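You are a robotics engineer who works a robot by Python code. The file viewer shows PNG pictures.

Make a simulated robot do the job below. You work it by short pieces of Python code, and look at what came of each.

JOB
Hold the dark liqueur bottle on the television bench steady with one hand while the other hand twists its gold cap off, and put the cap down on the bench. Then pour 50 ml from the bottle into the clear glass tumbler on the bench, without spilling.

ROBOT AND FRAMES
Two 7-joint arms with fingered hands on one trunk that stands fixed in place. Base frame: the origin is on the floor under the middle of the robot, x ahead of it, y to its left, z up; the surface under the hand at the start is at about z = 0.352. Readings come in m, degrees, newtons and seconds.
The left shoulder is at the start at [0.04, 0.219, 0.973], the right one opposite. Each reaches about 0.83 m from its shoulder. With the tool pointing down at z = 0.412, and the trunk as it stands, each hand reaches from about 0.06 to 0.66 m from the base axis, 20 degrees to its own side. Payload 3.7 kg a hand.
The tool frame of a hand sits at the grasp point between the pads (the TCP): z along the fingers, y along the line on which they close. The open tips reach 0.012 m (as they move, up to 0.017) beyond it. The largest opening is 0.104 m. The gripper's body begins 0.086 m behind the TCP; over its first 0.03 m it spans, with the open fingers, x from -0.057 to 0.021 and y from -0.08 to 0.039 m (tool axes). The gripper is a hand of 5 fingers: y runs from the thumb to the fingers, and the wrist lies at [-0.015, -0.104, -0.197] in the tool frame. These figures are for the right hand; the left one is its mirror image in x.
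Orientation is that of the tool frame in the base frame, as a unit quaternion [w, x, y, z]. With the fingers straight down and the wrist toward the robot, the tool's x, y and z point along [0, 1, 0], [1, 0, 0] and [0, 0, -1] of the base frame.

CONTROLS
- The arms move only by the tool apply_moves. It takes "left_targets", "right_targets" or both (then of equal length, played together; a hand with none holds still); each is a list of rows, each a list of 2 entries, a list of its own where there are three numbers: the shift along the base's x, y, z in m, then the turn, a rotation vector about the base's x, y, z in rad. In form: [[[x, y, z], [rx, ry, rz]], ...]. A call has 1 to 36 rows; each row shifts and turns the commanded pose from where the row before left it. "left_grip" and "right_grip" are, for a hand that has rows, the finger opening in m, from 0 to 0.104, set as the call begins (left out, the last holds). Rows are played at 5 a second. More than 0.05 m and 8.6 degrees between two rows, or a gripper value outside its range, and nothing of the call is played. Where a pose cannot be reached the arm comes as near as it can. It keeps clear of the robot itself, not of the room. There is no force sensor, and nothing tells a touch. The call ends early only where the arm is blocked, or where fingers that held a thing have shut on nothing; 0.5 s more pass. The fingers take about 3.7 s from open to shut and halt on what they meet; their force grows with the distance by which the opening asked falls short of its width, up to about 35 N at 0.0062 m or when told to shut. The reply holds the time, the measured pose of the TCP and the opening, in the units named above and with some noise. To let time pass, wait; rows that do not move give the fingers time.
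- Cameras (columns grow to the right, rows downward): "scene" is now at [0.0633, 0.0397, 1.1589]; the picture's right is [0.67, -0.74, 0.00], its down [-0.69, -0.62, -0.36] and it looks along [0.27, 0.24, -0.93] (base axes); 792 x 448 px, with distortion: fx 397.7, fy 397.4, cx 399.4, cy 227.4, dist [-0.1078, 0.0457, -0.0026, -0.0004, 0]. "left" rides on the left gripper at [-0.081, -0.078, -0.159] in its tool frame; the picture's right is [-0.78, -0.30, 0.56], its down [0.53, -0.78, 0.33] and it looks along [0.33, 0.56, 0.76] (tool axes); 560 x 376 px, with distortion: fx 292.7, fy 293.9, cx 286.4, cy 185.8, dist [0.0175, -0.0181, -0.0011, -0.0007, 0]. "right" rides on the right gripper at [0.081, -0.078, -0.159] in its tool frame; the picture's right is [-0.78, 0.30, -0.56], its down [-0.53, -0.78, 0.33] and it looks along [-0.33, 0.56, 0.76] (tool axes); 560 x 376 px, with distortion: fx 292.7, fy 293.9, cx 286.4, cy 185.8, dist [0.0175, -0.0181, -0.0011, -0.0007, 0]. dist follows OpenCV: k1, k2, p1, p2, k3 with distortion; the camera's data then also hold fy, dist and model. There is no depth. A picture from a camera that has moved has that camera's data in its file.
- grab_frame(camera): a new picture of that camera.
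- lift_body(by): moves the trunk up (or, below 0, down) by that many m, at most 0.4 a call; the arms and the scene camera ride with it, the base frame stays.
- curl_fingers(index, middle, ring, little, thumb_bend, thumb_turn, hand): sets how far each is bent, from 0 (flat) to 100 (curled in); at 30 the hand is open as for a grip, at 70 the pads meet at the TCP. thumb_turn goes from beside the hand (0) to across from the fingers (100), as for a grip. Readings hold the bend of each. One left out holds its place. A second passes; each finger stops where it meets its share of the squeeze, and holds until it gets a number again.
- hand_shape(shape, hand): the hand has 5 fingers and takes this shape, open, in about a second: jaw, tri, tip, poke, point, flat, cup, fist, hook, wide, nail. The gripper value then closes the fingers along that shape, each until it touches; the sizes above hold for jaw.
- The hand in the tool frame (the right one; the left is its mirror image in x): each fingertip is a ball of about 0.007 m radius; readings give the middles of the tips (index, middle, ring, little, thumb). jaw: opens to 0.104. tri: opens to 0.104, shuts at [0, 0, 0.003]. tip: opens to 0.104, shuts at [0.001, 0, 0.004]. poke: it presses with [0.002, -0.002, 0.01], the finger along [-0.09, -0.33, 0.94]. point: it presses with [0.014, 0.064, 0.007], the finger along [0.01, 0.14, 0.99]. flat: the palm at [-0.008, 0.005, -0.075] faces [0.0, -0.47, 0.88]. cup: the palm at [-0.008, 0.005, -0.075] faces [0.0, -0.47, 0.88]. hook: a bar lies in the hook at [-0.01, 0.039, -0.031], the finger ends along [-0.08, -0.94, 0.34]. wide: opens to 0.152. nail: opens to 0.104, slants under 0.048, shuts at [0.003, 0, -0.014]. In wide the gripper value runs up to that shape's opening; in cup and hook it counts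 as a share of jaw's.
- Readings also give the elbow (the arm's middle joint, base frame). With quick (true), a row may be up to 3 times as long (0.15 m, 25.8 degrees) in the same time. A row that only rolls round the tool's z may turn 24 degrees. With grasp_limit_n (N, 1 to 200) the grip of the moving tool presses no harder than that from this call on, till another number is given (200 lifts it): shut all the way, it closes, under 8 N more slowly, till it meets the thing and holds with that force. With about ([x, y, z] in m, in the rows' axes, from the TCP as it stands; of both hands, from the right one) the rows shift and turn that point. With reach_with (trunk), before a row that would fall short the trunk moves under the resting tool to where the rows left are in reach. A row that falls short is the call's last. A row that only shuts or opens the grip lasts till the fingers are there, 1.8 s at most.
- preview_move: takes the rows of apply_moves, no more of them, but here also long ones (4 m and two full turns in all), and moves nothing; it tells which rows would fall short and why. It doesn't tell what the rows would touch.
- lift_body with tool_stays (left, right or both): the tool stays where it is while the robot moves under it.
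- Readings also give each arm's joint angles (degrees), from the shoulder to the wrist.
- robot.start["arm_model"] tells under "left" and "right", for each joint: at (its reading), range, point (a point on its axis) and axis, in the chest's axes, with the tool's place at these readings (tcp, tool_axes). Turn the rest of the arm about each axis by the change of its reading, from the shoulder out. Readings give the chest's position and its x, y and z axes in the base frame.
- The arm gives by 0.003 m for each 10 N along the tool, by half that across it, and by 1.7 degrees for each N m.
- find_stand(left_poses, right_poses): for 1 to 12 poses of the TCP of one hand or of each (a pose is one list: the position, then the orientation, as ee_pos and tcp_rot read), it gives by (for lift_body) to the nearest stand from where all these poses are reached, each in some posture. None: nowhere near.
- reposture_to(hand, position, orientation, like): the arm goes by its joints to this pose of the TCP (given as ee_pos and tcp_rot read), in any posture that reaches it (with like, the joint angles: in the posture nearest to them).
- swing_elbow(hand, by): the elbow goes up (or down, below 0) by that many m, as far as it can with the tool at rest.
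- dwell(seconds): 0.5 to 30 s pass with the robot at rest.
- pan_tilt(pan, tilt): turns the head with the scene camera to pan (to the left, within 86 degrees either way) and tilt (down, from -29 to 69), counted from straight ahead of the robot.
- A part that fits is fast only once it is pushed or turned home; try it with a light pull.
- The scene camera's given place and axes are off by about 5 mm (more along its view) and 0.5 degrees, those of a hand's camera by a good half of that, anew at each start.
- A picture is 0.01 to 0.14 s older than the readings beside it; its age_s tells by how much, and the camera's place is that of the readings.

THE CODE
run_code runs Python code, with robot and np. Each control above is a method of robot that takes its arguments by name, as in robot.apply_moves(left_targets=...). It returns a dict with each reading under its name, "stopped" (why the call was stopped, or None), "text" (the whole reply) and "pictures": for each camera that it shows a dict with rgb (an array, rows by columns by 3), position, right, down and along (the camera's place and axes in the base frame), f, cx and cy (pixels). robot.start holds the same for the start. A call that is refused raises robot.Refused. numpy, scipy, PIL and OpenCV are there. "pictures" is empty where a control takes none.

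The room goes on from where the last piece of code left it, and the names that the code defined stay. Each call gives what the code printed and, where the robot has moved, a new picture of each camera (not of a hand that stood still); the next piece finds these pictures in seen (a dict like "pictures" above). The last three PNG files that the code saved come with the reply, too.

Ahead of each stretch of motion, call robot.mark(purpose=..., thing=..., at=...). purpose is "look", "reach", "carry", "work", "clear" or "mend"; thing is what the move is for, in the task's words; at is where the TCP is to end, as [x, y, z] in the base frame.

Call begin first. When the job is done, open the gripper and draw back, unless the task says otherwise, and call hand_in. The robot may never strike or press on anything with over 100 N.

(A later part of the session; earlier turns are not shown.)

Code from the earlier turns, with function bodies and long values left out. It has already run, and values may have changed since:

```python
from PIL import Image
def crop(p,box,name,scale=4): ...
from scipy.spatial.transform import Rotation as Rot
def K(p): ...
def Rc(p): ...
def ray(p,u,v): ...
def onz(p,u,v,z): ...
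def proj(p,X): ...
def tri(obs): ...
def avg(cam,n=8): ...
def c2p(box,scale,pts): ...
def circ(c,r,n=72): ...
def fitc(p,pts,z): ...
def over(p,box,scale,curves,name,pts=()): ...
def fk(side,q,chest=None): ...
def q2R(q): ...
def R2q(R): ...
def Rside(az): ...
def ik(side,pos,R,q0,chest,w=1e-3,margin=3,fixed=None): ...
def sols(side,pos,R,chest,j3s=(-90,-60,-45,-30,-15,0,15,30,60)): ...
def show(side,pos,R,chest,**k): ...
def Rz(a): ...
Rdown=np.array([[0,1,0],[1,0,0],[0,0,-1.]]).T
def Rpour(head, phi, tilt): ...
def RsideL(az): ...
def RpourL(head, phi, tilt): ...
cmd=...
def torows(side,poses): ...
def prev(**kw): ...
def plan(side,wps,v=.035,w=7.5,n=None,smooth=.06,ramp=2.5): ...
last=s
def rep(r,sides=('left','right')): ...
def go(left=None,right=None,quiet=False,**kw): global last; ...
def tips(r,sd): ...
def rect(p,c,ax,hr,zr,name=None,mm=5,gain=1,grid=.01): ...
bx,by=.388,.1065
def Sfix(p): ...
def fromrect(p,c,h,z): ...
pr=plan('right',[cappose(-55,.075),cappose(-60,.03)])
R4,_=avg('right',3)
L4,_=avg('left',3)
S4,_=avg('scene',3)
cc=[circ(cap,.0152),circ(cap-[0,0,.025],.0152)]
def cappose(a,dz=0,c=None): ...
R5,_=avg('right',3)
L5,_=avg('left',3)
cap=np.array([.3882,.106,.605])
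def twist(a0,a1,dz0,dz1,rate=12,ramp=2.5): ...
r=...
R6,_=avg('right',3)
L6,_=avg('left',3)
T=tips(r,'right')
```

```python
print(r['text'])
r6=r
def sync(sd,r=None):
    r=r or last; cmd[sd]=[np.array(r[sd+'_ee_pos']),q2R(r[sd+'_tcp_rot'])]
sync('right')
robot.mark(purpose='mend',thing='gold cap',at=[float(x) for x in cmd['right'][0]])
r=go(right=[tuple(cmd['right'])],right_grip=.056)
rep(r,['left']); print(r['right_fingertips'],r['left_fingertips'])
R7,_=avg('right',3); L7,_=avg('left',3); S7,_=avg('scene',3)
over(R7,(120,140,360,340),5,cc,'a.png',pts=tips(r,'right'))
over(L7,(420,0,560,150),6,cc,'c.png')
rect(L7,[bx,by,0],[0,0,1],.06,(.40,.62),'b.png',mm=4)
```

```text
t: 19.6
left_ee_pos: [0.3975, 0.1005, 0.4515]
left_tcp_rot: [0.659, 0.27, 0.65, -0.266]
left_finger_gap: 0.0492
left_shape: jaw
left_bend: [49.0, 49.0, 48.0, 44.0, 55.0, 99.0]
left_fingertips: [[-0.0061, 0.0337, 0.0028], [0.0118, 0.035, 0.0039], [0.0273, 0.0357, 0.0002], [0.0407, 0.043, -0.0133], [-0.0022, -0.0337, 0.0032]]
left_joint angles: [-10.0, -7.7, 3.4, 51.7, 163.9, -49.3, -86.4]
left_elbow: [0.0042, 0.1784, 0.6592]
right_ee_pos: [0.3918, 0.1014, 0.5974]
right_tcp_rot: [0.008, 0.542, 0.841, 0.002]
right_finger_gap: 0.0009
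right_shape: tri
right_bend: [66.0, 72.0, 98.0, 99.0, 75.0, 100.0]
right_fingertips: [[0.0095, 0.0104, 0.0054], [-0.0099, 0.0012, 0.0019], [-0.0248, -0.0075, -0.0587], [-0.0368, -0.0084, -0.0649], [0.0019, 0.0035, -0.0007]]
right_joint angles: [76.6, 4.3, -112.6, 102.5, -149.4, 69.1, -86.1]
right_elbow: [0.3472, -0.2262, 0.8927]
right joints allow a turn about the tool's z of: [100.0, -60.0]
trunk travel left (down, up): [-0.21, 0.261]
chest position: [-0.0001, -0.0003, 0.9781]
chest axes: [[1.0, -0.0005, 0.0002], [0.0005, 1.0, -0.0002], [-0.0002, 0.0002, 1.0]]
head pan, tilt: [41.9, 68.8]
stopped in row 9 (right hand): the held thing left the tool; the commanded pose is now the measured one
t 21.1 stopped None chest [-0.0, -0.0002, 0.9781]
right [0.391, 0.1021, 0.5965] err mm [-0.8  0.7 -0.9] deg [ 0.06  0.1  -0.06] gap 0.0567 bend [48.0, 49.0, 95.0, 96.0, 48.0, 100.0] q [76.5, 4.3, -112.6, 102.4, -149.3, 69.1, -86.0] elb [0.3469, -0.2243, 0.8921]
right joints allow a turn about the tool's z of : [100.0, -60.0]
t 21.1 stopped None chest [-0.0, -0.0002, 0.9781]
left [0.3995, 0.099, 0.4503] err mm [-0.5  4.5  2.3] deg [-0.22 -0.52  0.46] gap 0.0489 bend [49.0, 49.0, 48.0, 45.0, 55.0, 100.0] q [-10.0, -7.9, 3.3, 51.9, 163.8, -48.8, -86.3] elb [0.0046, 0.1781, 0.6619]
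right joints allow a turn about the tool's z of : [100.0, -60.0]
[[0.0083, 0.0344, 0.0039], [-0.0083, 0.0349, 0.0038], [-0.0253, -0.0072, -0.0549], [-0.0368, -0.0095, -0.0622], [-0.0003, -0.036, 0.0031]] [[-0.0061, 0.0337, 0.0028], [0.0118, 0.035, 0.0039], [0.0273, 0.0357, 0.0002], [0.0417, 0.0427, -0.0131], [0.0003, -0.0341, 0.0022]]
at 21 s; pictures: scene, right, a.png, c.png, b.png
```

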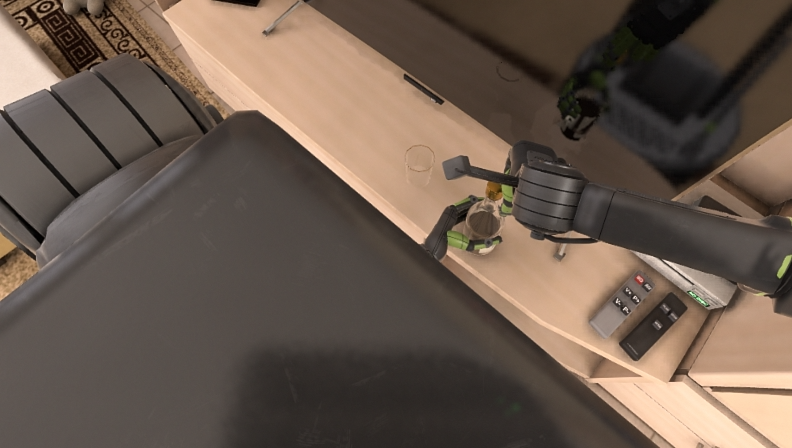

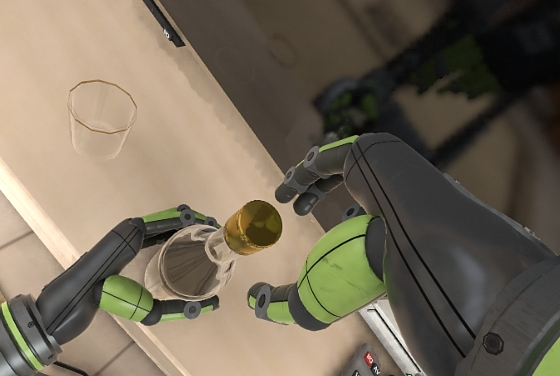

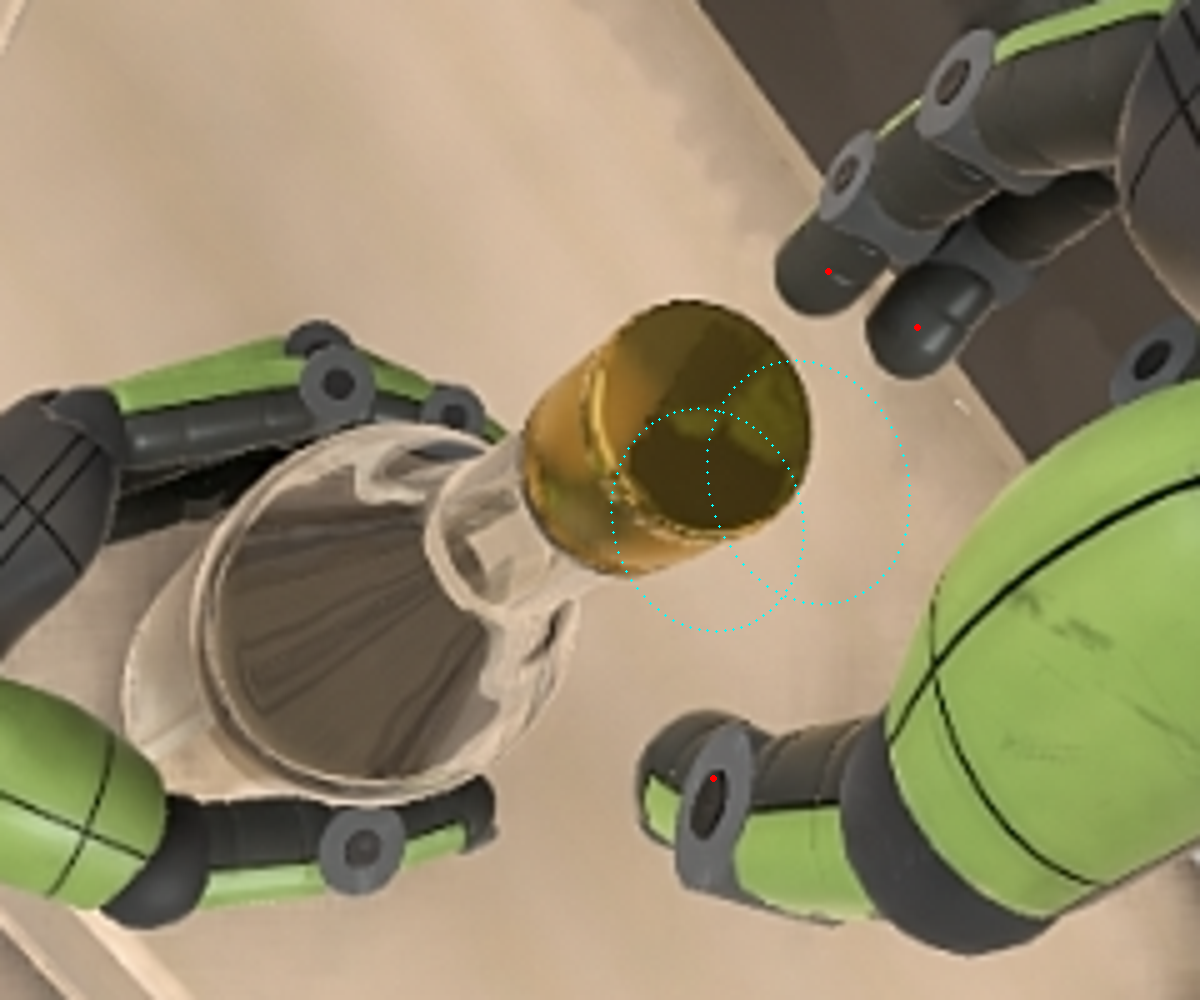

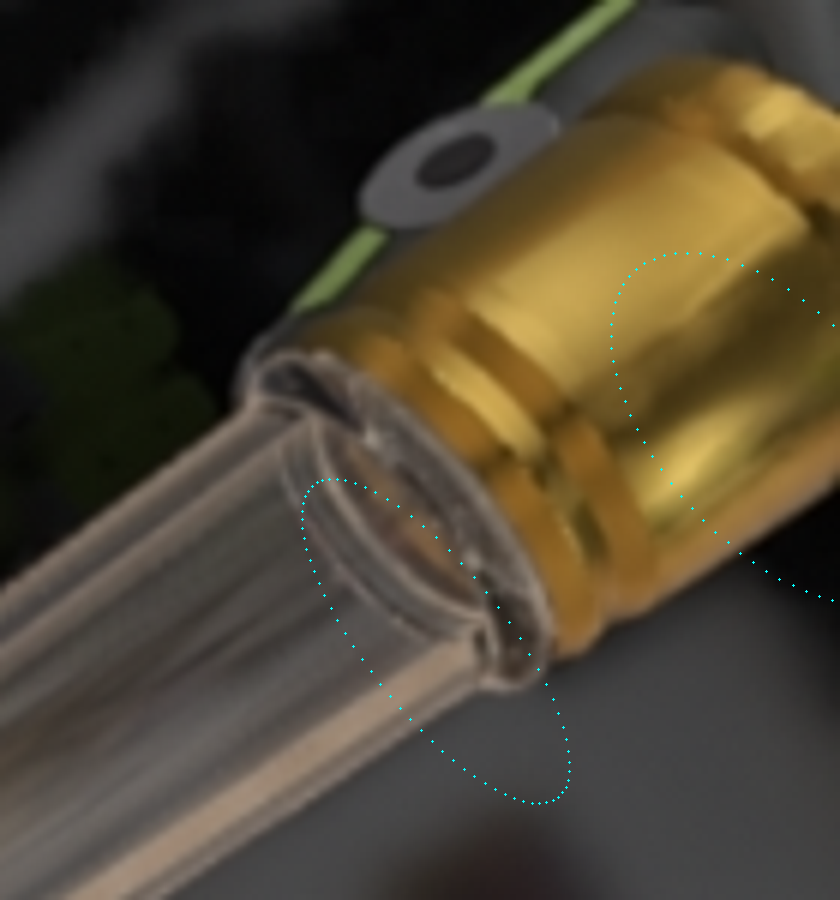

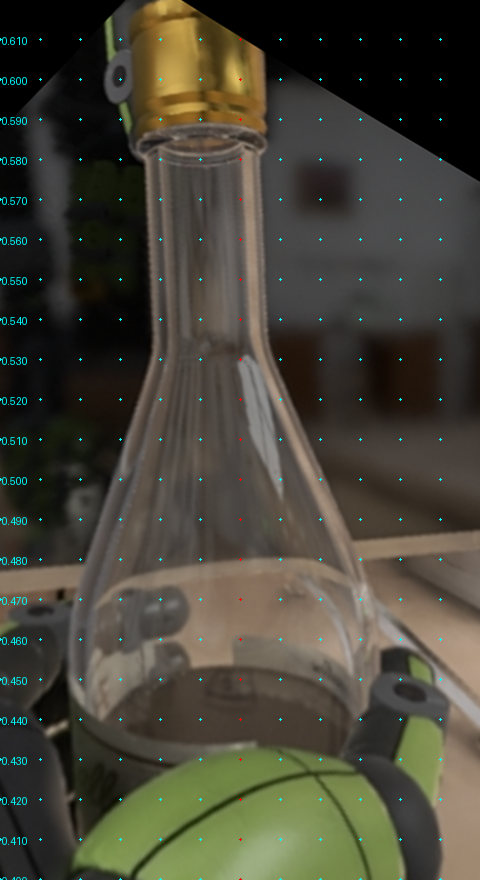

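```python
def frame(ax):
    ax=np.array(ax,float); ax/=np.linalg.norm(ax); e1=np.cross([0.3,1,0.2],ax) if abs(ax[1])<.8 else np.cross([1,0,0],ax); e1/=np.linalg.norm(e1); return e1,np.cross(ax,e1),ax
def ring(c,ax,r,n=60):
    e1,e2,_=frame(ax); t=np.linspace(0,2*np.pi,n,endpoint=False); return np.array(c)+r*(np.outer(np.cos(t),e1)+np.outer(np.sin(t),e2))
PROF=[(.004,.0362),(.05,.0368),(.105,.0368),(.178,.0135),(.2245,.0148),(.2515,.015)]
def bottle(base,top):
    ax=np.array(top)-base; ax/=np.linalg.norm(ax); return [ring(np.array(top)+ax*(h-.2515),ax,r) for h,r in PROF]
def Rfix(p):
    q=dict(p); q['cx']=p['cx']+.3; q['cy']=p['cy']+.8; return q
u,v=c2p((120,140),5,[(708,417)])[0]
for z in [.602,.605,.608]: print(onz(Rfix(R7),u,v,z))
o=fromrect(L7,(.388,.1065),-.009,.583); d=ray(*o)
for t in [.162,.165,.168]: print(L7['position']+d*t)
B=bottle(np.array([.387,.108,.353]),[.387,.117,.605])
over(Rfix(R7),(120,160,320,330),6,B,'a.png')
over(L7,(140,0,560,376),3,B,'b.png')
over(Sfix(S7),(440,165,540,265),10,B,'c.png')
```

```text
[0.3821 0.1217 0.602 ]
[0.3802 0.1221 0.605 ]
[0.3782 0.1226 0.608 ]
[0.3791 0.1179 0.5792]
[0.3819 0.1172 0.5801]
[0.3847 0.1166 0.581 ]
at 21 s; pictures: a.png, b.png, c.png
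```

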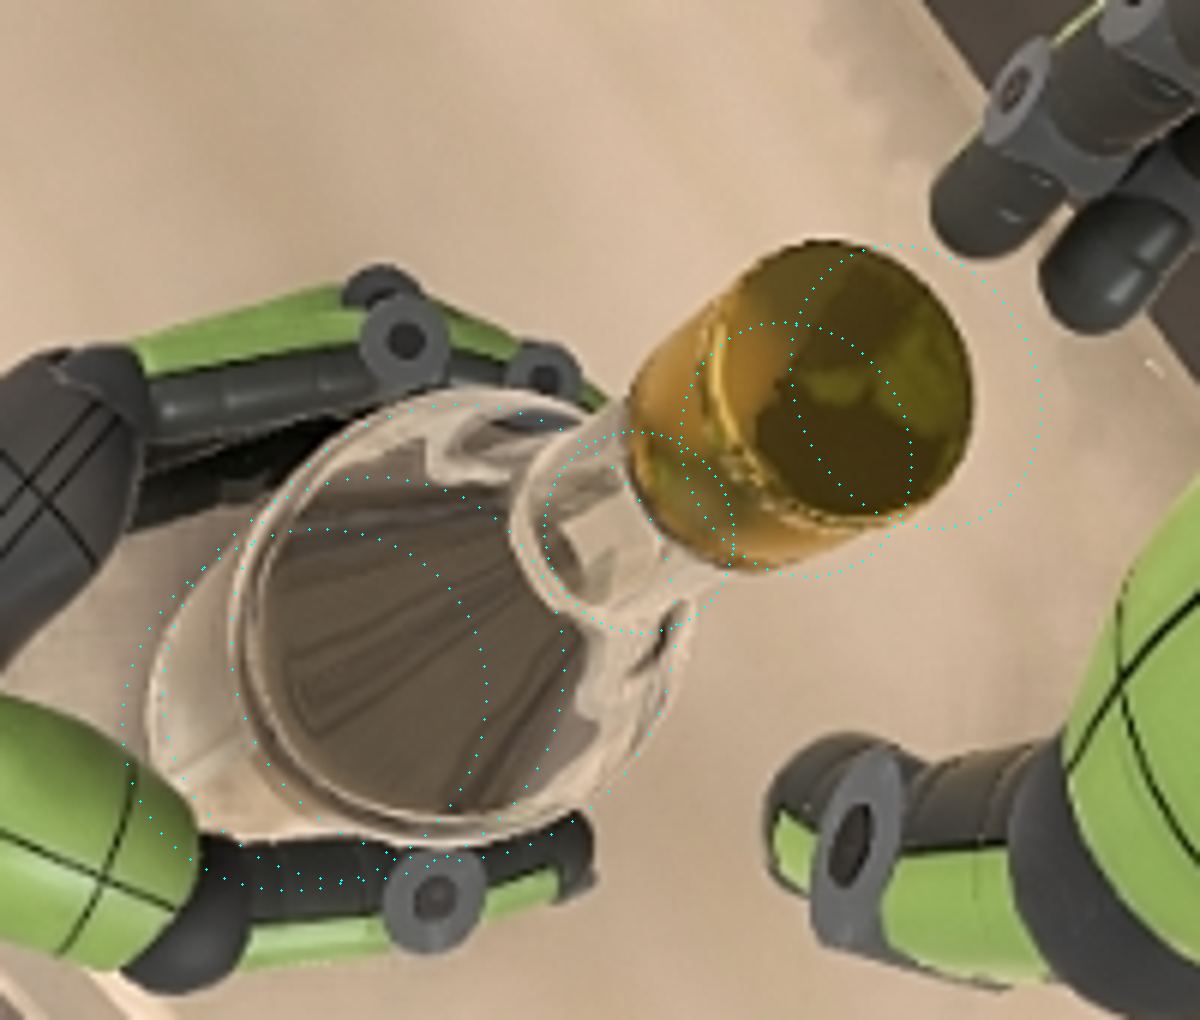

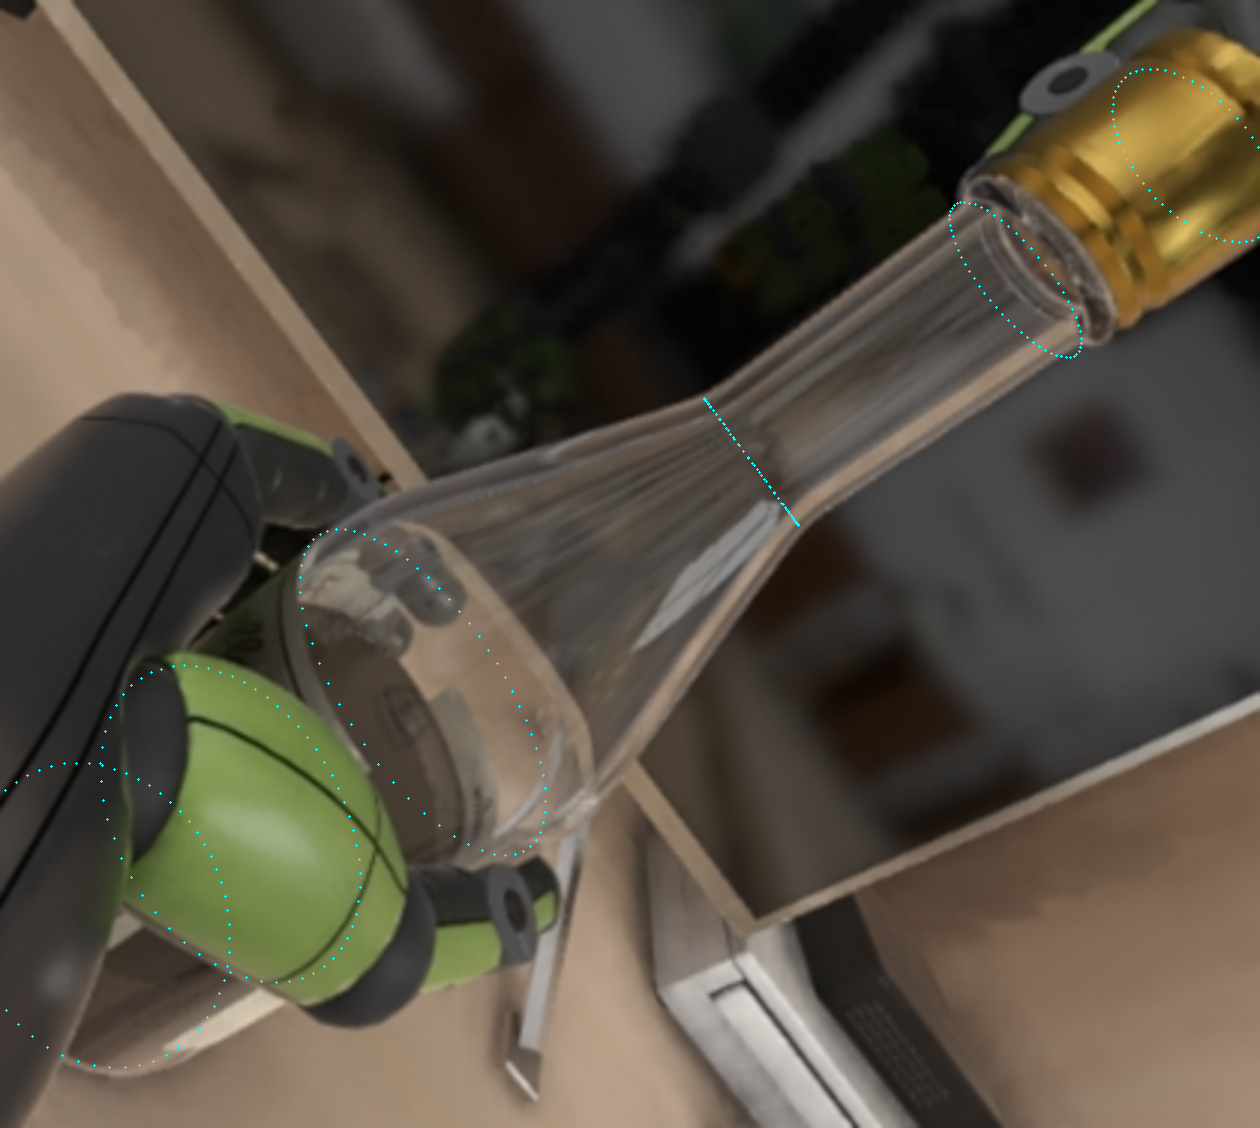

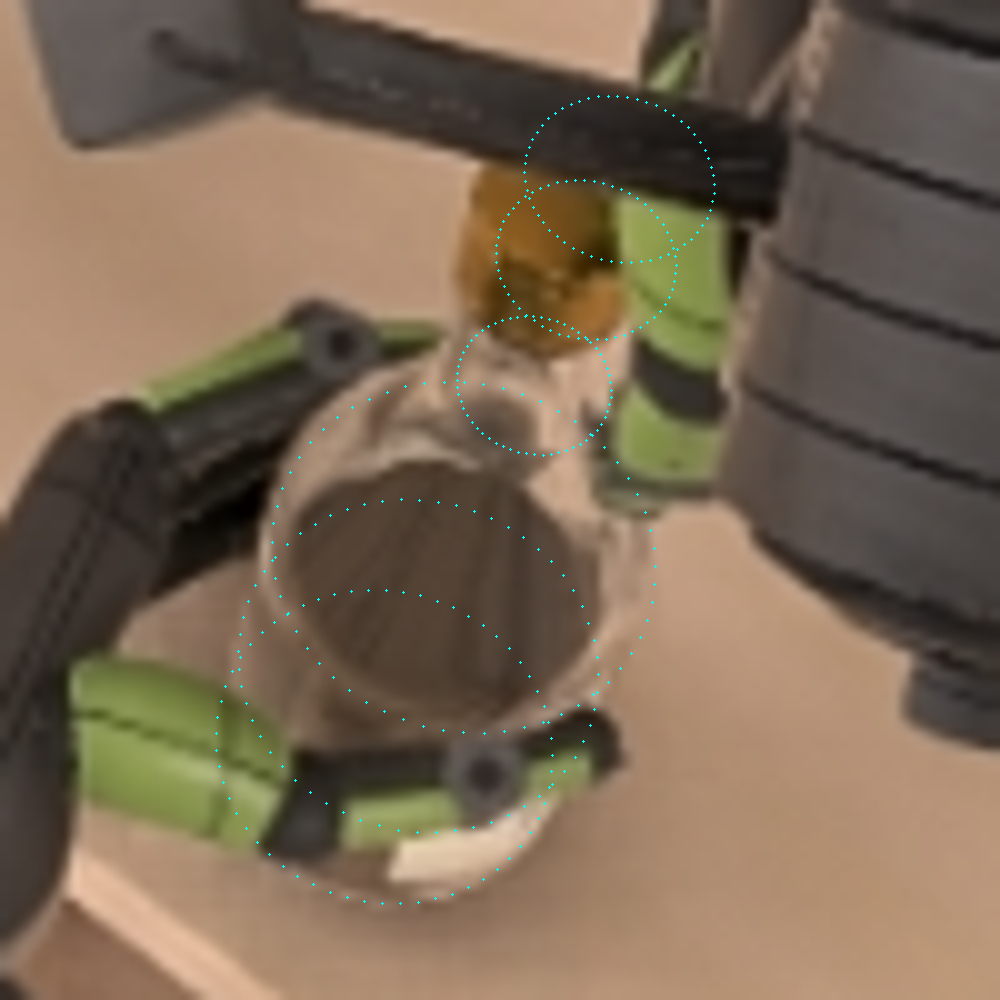

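```python
sync('left'); 
base=np.array([.390,.1085,.353]); top=np.array([.3805,.120,.604]); ax=(top-base)/np.linalg.norm(top-base)
c_=np.cross(ax,[0,0,1]); dR=Rot.from_rotvec(c_/np.linalg.norm(c_)*np.arcsin(np.linalg.norm(c_))).as_matrix()
pl_=base+dR@(cmd['left'][0]-base)+[0,0,-.0025]; Rl_=dR@cmd['left'][1]
print(pl_)
cap=np.array([.390,.1085,.604]); OFF=np.array([-.006,0,0])
def cappose(a,dz=0,c=None):
    R=Rz(a)@Rdown; return ((cap if c is None else c)+[0,0,-.009+dz]-R@OFF,R)
robot.mark(purpose='mend',thing='gold cap',at=[float(x) for x in cappose(-50)[0]])
r=robot.hand_shape(shape='jaw',hand='right')
pr=plan('right',[cappose(-50)]); pl=plan('left',[(pl_,Rl_)],n=len(pr))
r=go(left=pl,right=pr,right_grip=.052)
print(r['right_fingertips'],r['left_fingertips'])
R8,_=avg('right',3); L8,_=avg('left',3); S8,_=avg('scene',3)
B=bottle(cap-[0,0,.25],cap)
over(Rfix(R8),(140,160,340,330),6,B,'a.png',pts=tips(r,'right'))
over(L8,(140,0,560,376),3,B,'b.png',pts=tips(r,'right'))
over(Sfix(S8),(440,165,540,265),8,B,'c.png')
```

```text
[0.4032 0.0946 0.4468]
t 24.9 stopped None chest [-0.0002, 0.001, 0.9788]
left [0.4034, 0.0942, 0.4492] err mm [ 0.2 -0.4  2.4] deg [ 0.31 -0.13 -0.03] gap 0.0489 bend [49.0, 49.0, 48.0, 47.0, 55.0, 100.0] q [-10.8, -8.7, 3.6, 54.6, 162.3, -44.7, -88.2] elb [0.0014, 0.1724, 0.6601]
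right [0.3927, 0.1123, 0.5945] err mm [-1.9 -0.1 -0.5] deg [-0.07 -0.15 -0.12] gap 0.0517 bend [50.0, 50.0, 50.0, 50.0, 51.0, 100.0] q [60.0, -16.8, -94.8, 70.7, -143.5, 112.8, -43.9] elb [0.2976, -0.1085, 0.8254]
left joints allow a turn about the tool's z of : [30.0, -190.0]
right joints allow a turn about the tool's z of : [10.0, -130.0]
[[0.0063, 0.0321, 0.0038], [-0.0112, 0.0336, 0.0042], [-0.0269, 0.0335, 0.0], [-0.0433, 0.035, -0.0121], [0.0006, -0.0338, 0.0036]] [[-0.0061, 0.0337, 0.0028], [0.0118, 0.035, 0.0039], [0.0273, 0.0357, 0.0002], [0.041, 0.039, -0.0131], [0.0003, -0.0345, 0.0016]]
at 25 s; pictures: scene, right, left, a.png, b.png, c.png
```

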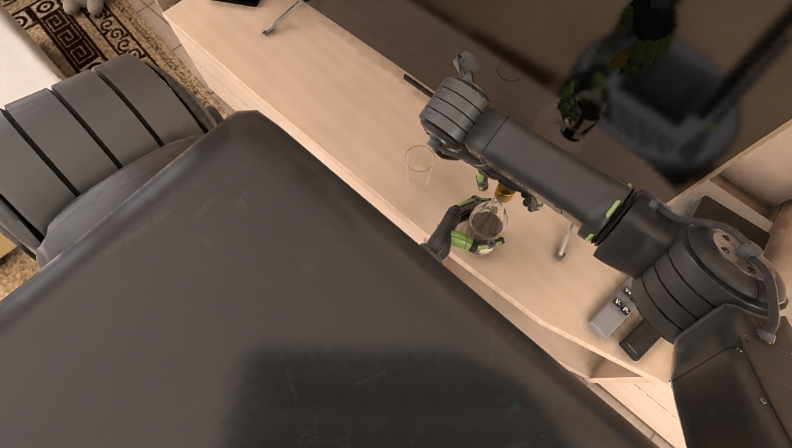

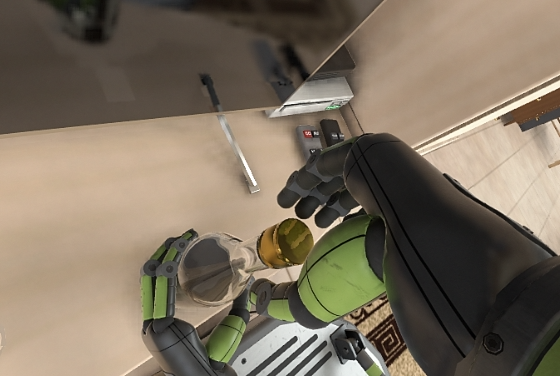

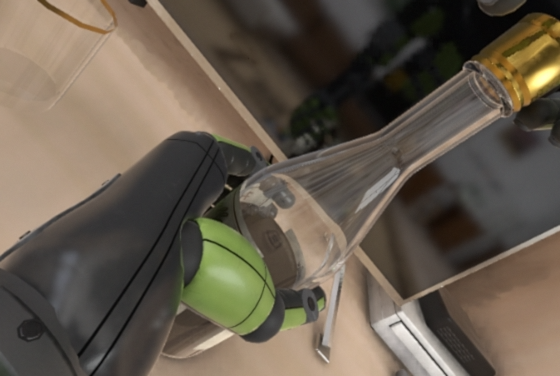

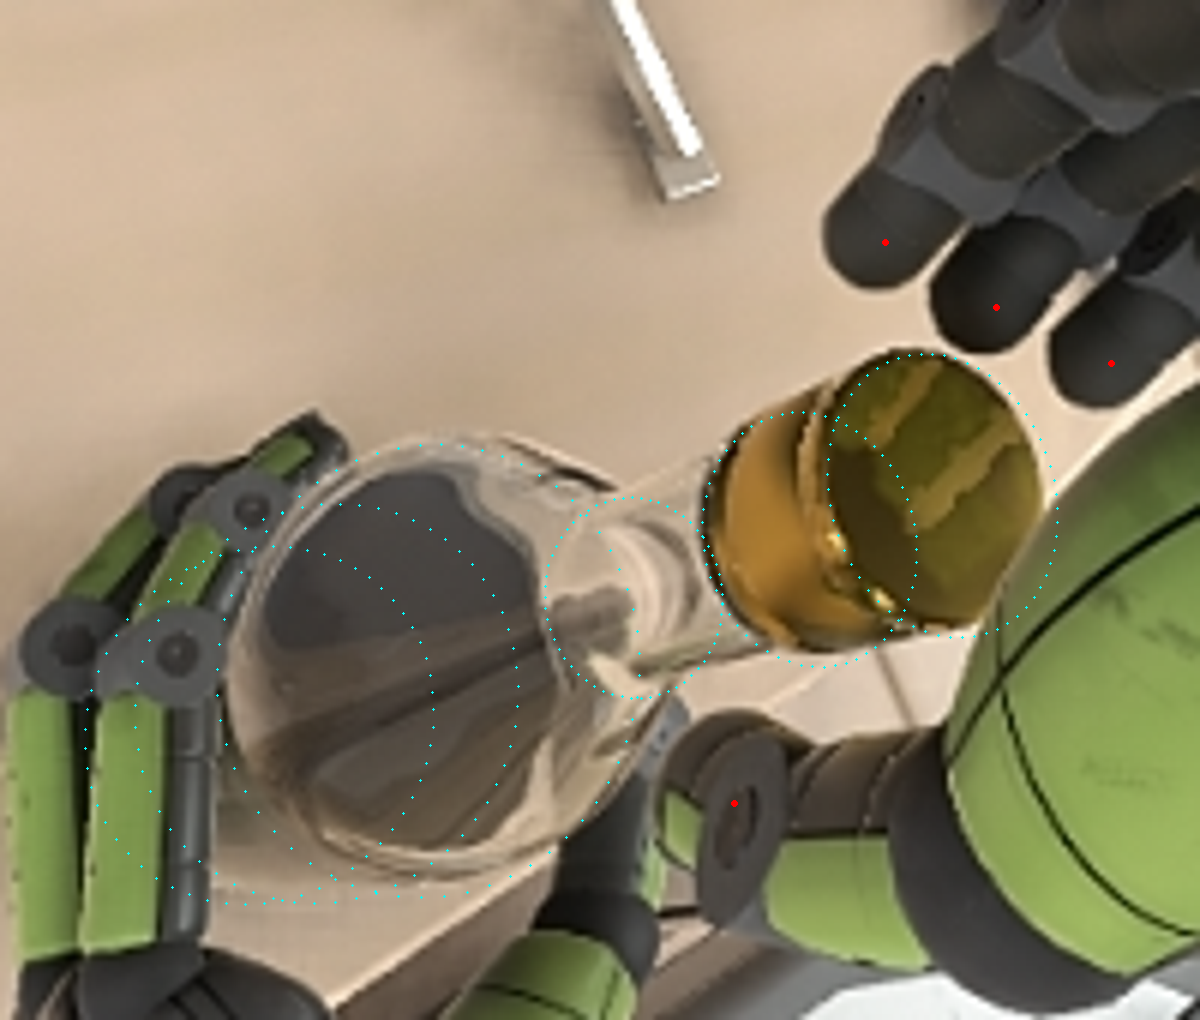

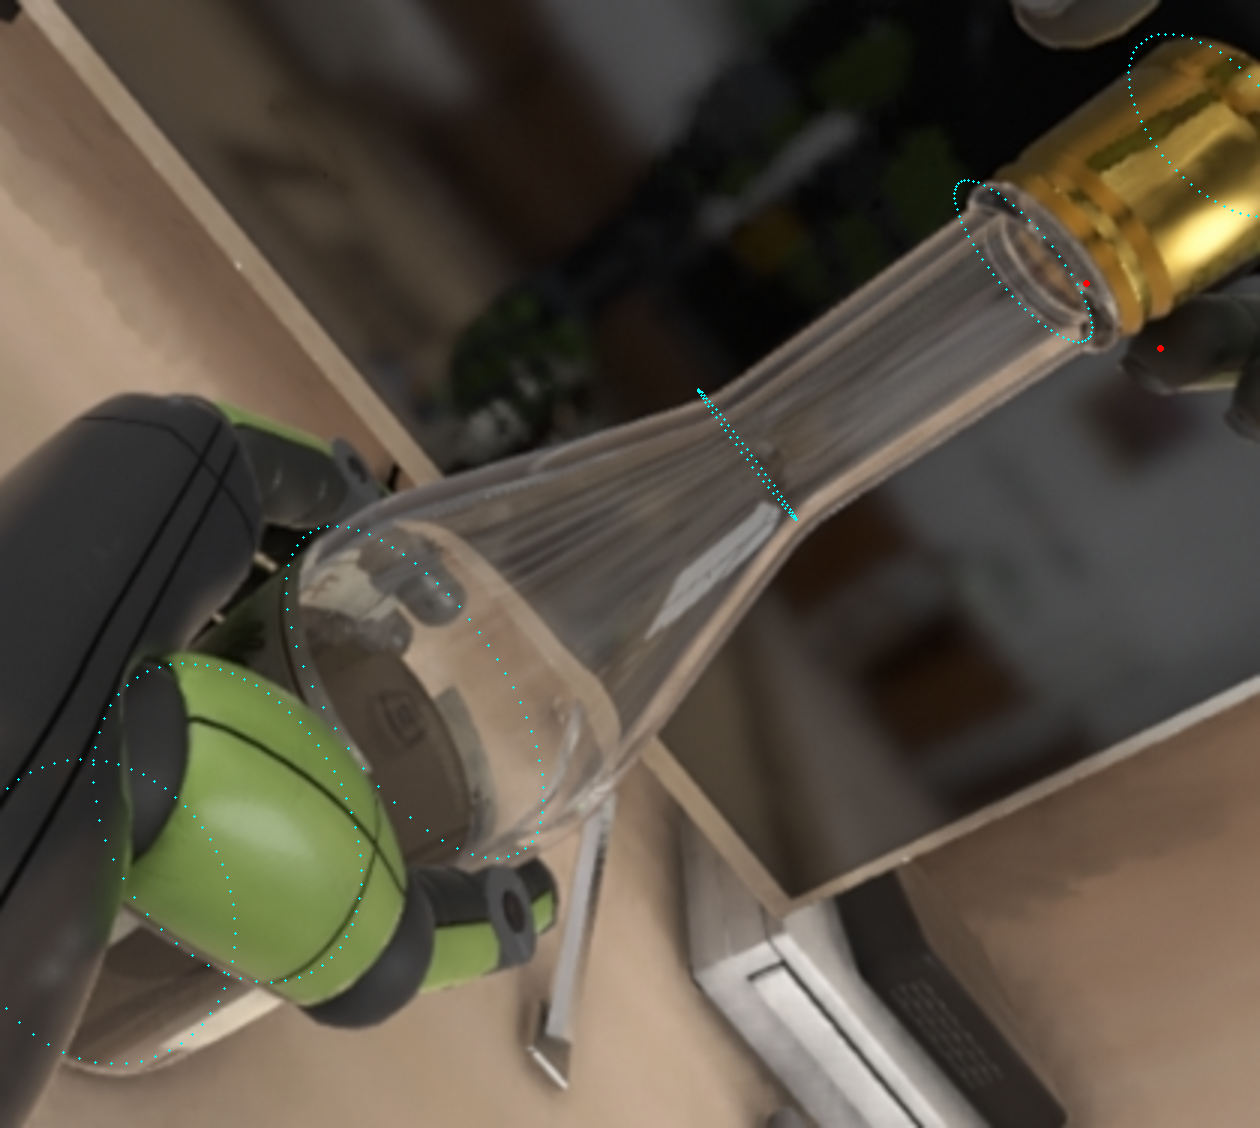

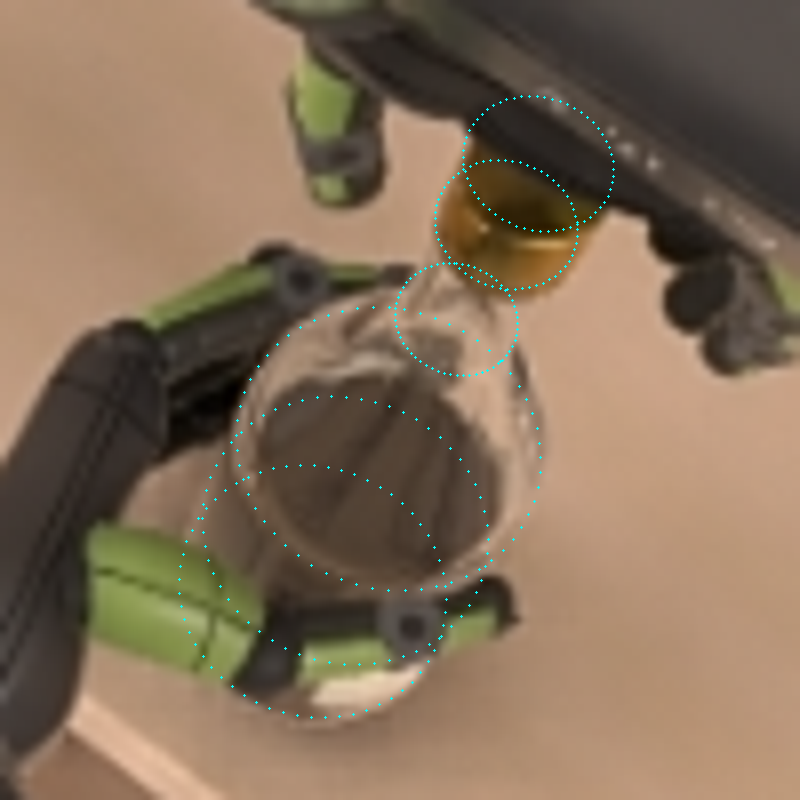

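```python
robot.mark(purpose='work',thing='twist the gold cap off',at=[float(x) for x in cappose(100)[0]])
r=go(right=[cappose(-50)],right_grip=0.0)
print(r['right_fingertips'])
R9,_=avg('right',3); L9,_=avg('left',3)
crop(R9,(230,180,350,300),'a.png',8)
r=go(right=twist(-50,-35,0,0,rate=3,ramp=1.5)); rep(r,['left'])
print(r['right_fingertips'],r['left_fingertips'])
R10,_=avg('right',3); L10,_=avg('left',3)
crop(R10,(230,180,350,300),'b.png',8)
def side(ps,box,scale,name):
    ims=[Image.fromarray(p['rgb']).crop(box) for p in ps]; w,h=ims[0].size
    o=Image.new('RGB',(w*scale*len(ims),h*scale))
    for i,im in enumerate(ims): o.paste(im.resize((w*scale,h*scale),Image.BICUBIC),(i*w*scale,0))
    o.save(name)
side([L9,L10],(200,0,560,330),2,'c.png')
```

```text
t 26.8 stopped None chest [-0.0002, 0.0011, 0.9788]
right [0.3929, 0.1128, 0.5942] err mm [-1.7  0.4 -0.8] deg [-0.14 -0.29 -0.12] gap 0.0198 bend [65.0, 59.0, 66.0, 67.0, 62.0, 100.0] q [60.0, -16.9, -94.8, 70.6, -143.6, 112.8, -43.9] elb [0.2976, -0.1085, 0.8254]
right joints allow a turn about the tool's z of : [10.0, -130.0]
[[0.0078, 0.0134, 0.0037], [-0.0114, 0.0205, 0.0031], [-0.0268, 0.0126, 0.0003], [-0.0414, 0.0125, -0.0122], [0.003, -0.0164, 0.0021]]
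t 28.7 stopped None chest [-0.0007, 0.0009, 0.9788]
right [0.3955, 0.1109, 0.5952] err mm [ 2.1 -2.5  0.2] deg [-0.15 -0.46 -0.38] gap 0.0 bend [65.0, 71.0, 72.0, 71.0, 75.0, 99.0] q [62.8, -12.9, -99.0, 78.7, -144.4, 107.0, -51.9] elb [0.3081, -0.1311, 0.8301]
right joints allow a turn about the tool's z of : [20.0, -110.0]
t 28.7 stopped None chest [-0.0007, 0.0009, 0.9788]
left [0.3975, 0.0975, 0.4497] err mm [-5.7  2.9  2.9] deg [ 0.71 -1.08  0.05] gap 0.0488 bend [51.0, 50.0, 49.0, 47.0, 55.0, 100.0] q [-11.1, -8.5, 3.8, 54.4, 162.4, -46.0, -88.5] elb [-0.0024, 0.1748, 0.6581]
right joints allow a turn about the tool's z of : [20.0, -110.0]
[[0.0061, 0.0108, 0.0054], [-0.0112, 0.0039, 0.0021], [-0.0268, 0.0015, -0.0028], [-0.0431, 0.0037, -0.0115], [0.0075, 0.0062, -0.0031]] [[-0.0071, 0.0329, 0.004], [0.0099, 0.0327, 0.0033], [0.0267, 0.0351, 0.0], [0.0405, 0.0401, -0.0135], [-0.0011, -0.0355, 0.0021]]
at 29 s; pictures: scene, right, left, a.png, b.png, c.png
```

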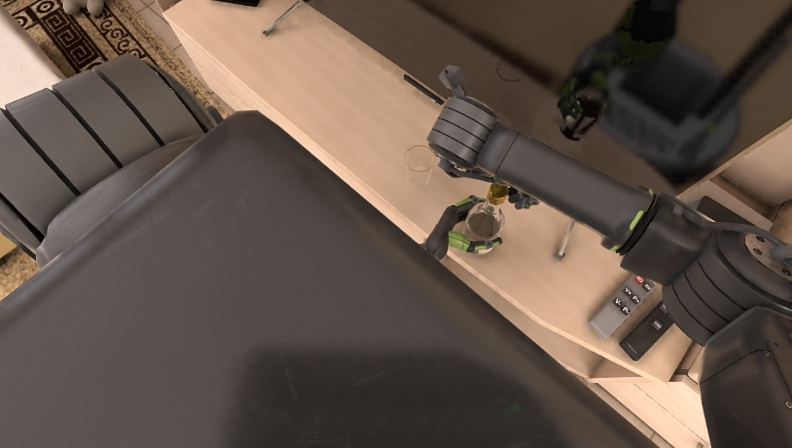

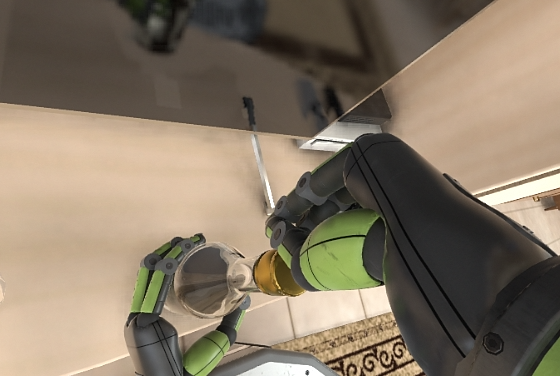

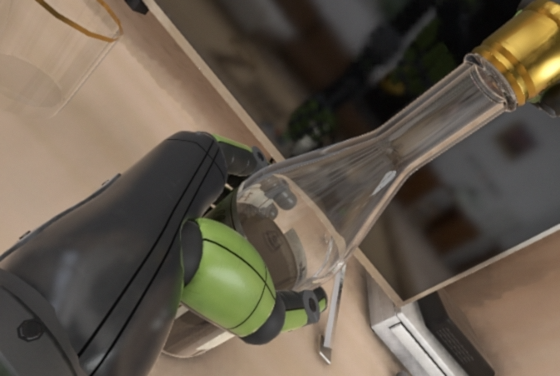

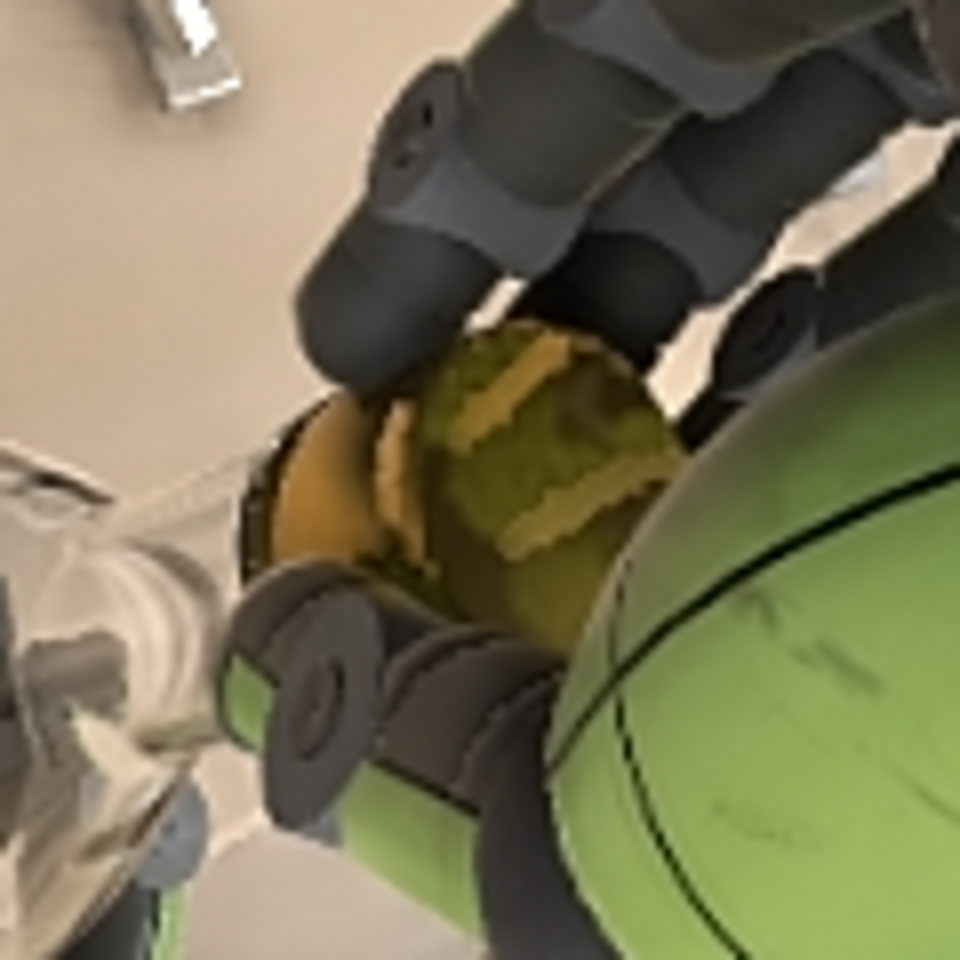

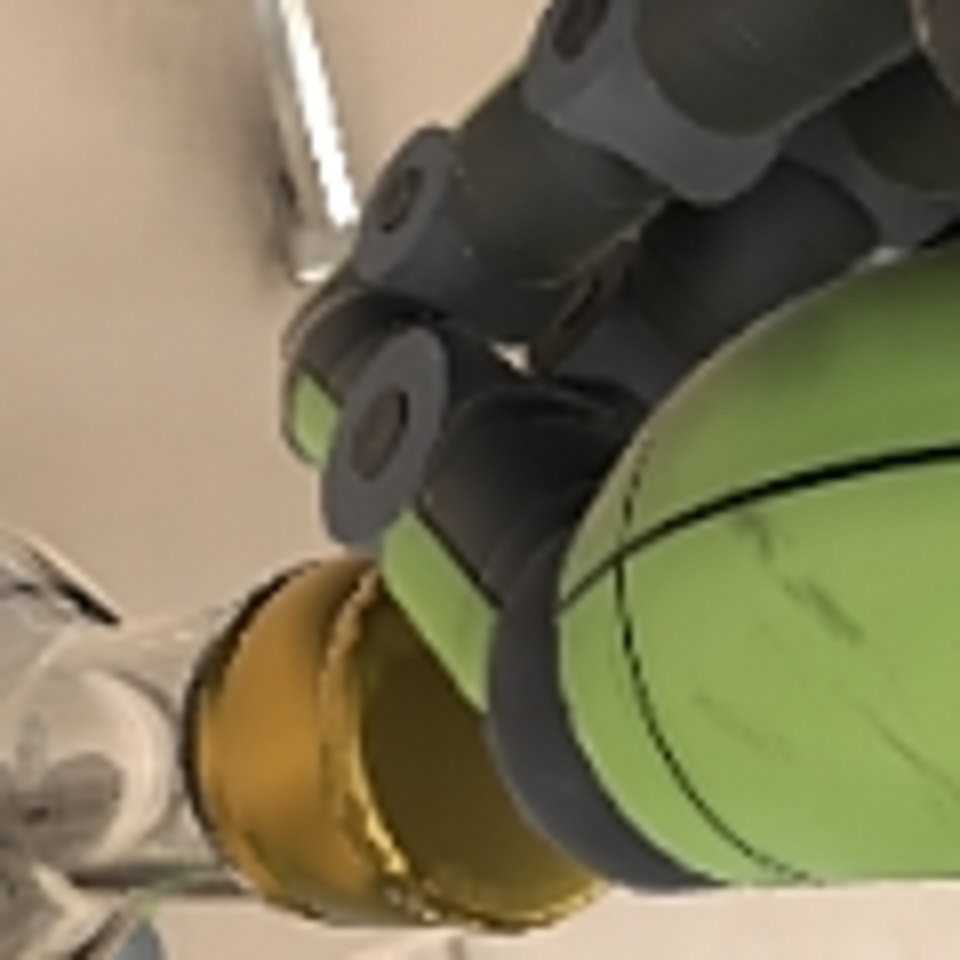

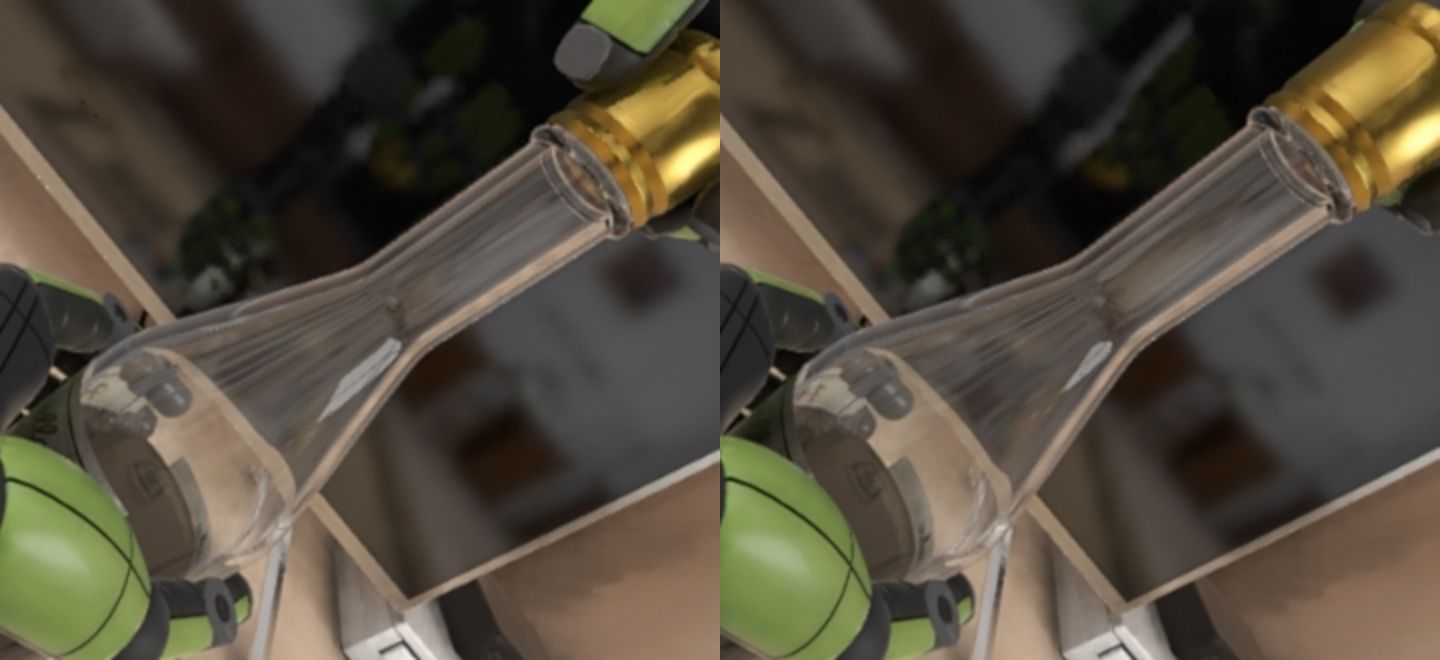

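```python
robot.mark(purpose='mend',thing='gold cap',at=[float(x) for x in cmd['right'][0]])
r=go(right=[tuple(cmd['right'])],right_grip=.046); rep(r,['left'])
print(r['right_fingertips'],r['left_fingertips'])
R11,_=avg('right',3); L11,_=avg('left',3); S11,_=avg('scene',3)
over(Rfix(R11),(140,160,340,330),6,B,'a.png',pts=tips(r,'right'))
over(L11,(140,0,560,376),3,B,'b.png',pts=tips(r,'right'))
def sim(tg,mu,kx,c0,kb=1,ky=11,kn=20,R0=22.2):
    tg=np.array(tg,float); c=np.array(c0,float); p=tg.copy()
    for i in range(len(p)):
        dx=p[i,0]-c[0]; p[i,1]=np.sign(tg[i,1] if i<len(p)-1 and tg[i,1]>0 else (1 if i<len(p)-1 else -1))*max(abs(tg[i,1]),np.sqrt(max(R0**2-dx**2,0)))
    for it in range(4000):
        d=p-c; n=np.linalg.norm(d,axis=1); u=d/n[:,None]; N=kn*np.maximum(R0-n,0)
        F=N[:,None]*(u+mu*min(1,max(0,it-500)/500)*np.c_[-u[:,1],u[:,0]])
        p+=.01*(F-(p-tg)*[kx,ky]); c+=.01*(-F.sum(0)-kb*(c-c0))
    return c.round(1),N.round(),round(mu*N.sum()*.015,2)
for name,tg,c0 in [('tri',[(8.3,15),(-9.3,15),(0,-16)],(0,0)),('chuck',[(6,12),(-11,20),(-27,2),(0,-14.5)],(-6,0)),('chuck2',[(6,10),(-11,19),(-27,0.5),(0,-13)],(-6,0))]:
    for mu in [.1,.4,.8]:
        for kx in [3,9]:
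            print(name,mu,kx,[sim(tg,mu,kx,np.array(c0)+[o,0]) for o in (-2,2)])
```

```text
t 30.0 stopped None chest [0.0, 0.001, 0.9788]
right [0.3926, 0.1133, 0.5939] err mm [-0.8 -0.1 -1.1] deg [-0.1  -0.05 -0.13] gap 0.0464 bend [52.0, 53.0, 53.0, 52.0, 53.0, 100.0] q [62.7, -13.1, -99.0, 78.8, -144.2, 107.1, -51.8] elb [0.3087, -0.1272, 0.828]
right joints allow a turn about the tool's z of : [20.0, -110.0]
t 30.0 stopped None chest [0.0, 0.001, 0.9788]
left [0.4031, 0.0953, 0.4494] err mm [-0.1  0.7  2.6] deg [ 0.54 -0.22  0.04] gap 0.0485 bend [50.0, 50.0, 49.0, 47.0, 55.0, 100.0] q [-10.8, -8.6, 3.6, 54.7, 162.3, -44.4, -88.2] elb [0.0022, 0.173, 0.6648]
right joints allow a turn about the tool's z of : [20.0, -110.0]
[[0.006, 0.0298, 0.0047], [-0.011, 0.0293, 0.0039], [-0.0275, 0.0302, 0.0007], [-0.0419, 0.0323, -0.0121], [0.0004, -0.0306, 0.0029]] [[-0.0051, 0.0331, 0.0033], [0.0118, 0.0326, 0.0039], [0.0267, 0.0351, 0.0], [0.0418, 0.0398, -0.0134], [-0.0011, -0.0355, 0.0021]]
tri 0.1 3 [(array([-14.6,  -4.9]), array([ 0., 10., 12.]), np.float64(0.03)), (array([15.1, -3.8]), array([12.,  0., 10.]), np.float64(0.03))]
tri 0.1 9 [(array([-16.4,  -4.3]), array([ 0., 11., 13.]), np.float64(0.04)), (array([16.4, -3.7]), array([13.,  0., 11.]), np.float64(0.04))]
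tri 0.4 3 [(array([-14.3,  -5.7]), array([ 0.,  7., 13.]), np.float64(0.12)), (array([16. , -2.6]), array([13.,  0.,  6.]), np.float64(0.11))]
tri 0.4 9 [(array([-16.6,  -4.9]), array([ 0.,  7., 14.]), np.float64(0.13)), (array([16.9, -3.3]), array([14.,  0.,  7.]), np.float64(0.12))]
tri 0.8 3 [(array([-14.7,  -6.2]), array([ 0.,  3., 11.]), np.float64(0.17)), (array([16.7, -1.8]), array([12.,  0.,  1.]), np.float64(0.16))]
tri 0.8 9 [(array([-17.2,  -5.4]), array([ 0.,  2., 13.]), np.float64(0.18)), (array([17.6, -3. ]), array([12.,  0.,  2.]), np.float64(0.18))]
chuck 0.1 3 [(array([-10.5,  -0.9]), array([ 4.,  9., 14., 19.]), np.float64(0.07)), (array([-9.9, -0.9]), array([ 6.,  9., 13., 20.]), np.float64(0.07))]
chuck 0.1 9 [(array([-9.6, -0.2]), array([16., 14., 29., 33.]), np.float64(0.14)), (array([-9.3, -0.1]), array([18., 14., 27., 34.]), np.float64(0.14))]
chuck 0.4 3 [(array([-10.4,  -1.2]), array([ 5.,  7., 14., 17.]), np.float64(0.25)), (array([-10. ,  -1.3]), array([ 6.,  6., 12., 18.]), np.float64(0.25))]
chuck 0.4 9 [(array([-9.8, -0.3]), array([15., 13., 30., 33.]), np.float64(0.55)), (array([-9.5, -0.4]), array([16., 13., 28., 34.]), np.float64(0.55))]
chuck 0.8 3 [(array([-10.5,  -1.5]), array([ 5.,  4., 13., 15.]), np.float64(0.45)), (array([-10.2,  -1.8]), array([ 5.,  3., 12., 16.]), np.float64(0.44))]
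chuck 0.8 9 [(array([-9.9, -0.4]), array([15., 13., 31., 33.]), np.float64(1.1)), (array([-9.7, -0.5]), array([15., 11., 30., 34.]), np.float64(1.09))]
chuck2 0.1 3 [(array([-11.4,  -1.9]), array([ 4.,  9., 17., 21.]), np.float64(0.08)), (array([-10.9,  -1.9]), array([ 5.,  9., 15., 22.]), np.float64(0.08))]
chuck2 0.1 9 [(array([-10.7,  -0.6]), array([15., 18., 37., 39.]), np.float64(0.16)), (array([-10.4,  -0.6]), array([17., 18., 35., 40.]), np.float64(0.17))]
chuck2 0.4 3 [(array([-11.3,  -2.2]), array([ 4.,  7., 16., 19.]), np.float64(0.28)), (array([-10.8,  -2.4]), array([ 5.,  6., 15., 21.]), np.float64(0.28))]
chuck2 0.4 9 [(array([-10.8,  -0.8]), array([15., 17., 37., 38.]), np.float64(0.65)), (array([-10.6,  -0.9]), array([15., 16., 36., 40.]), np.float64(0.65))]
chuck2 0.8 3 [(array([-11.3,  -2.6]), array([ 4.,  4., 16., 18.]), np.float64(0.51)), (array([-11. ,  -2.8]), array([ 5.,  3., 15., 19.]), np.float64(0.49))]
chuck2 0.8 9 [(array([-10.9,  -0.8]), array([15., 17., 39., 38.]), np.float64(1.31)), (array([-10.8,  -1.1]), array([14., 15., 39., 40.]), np.float64(1.29))]
at 30 s; pictures: scene, right, left, a.png, b.png
```

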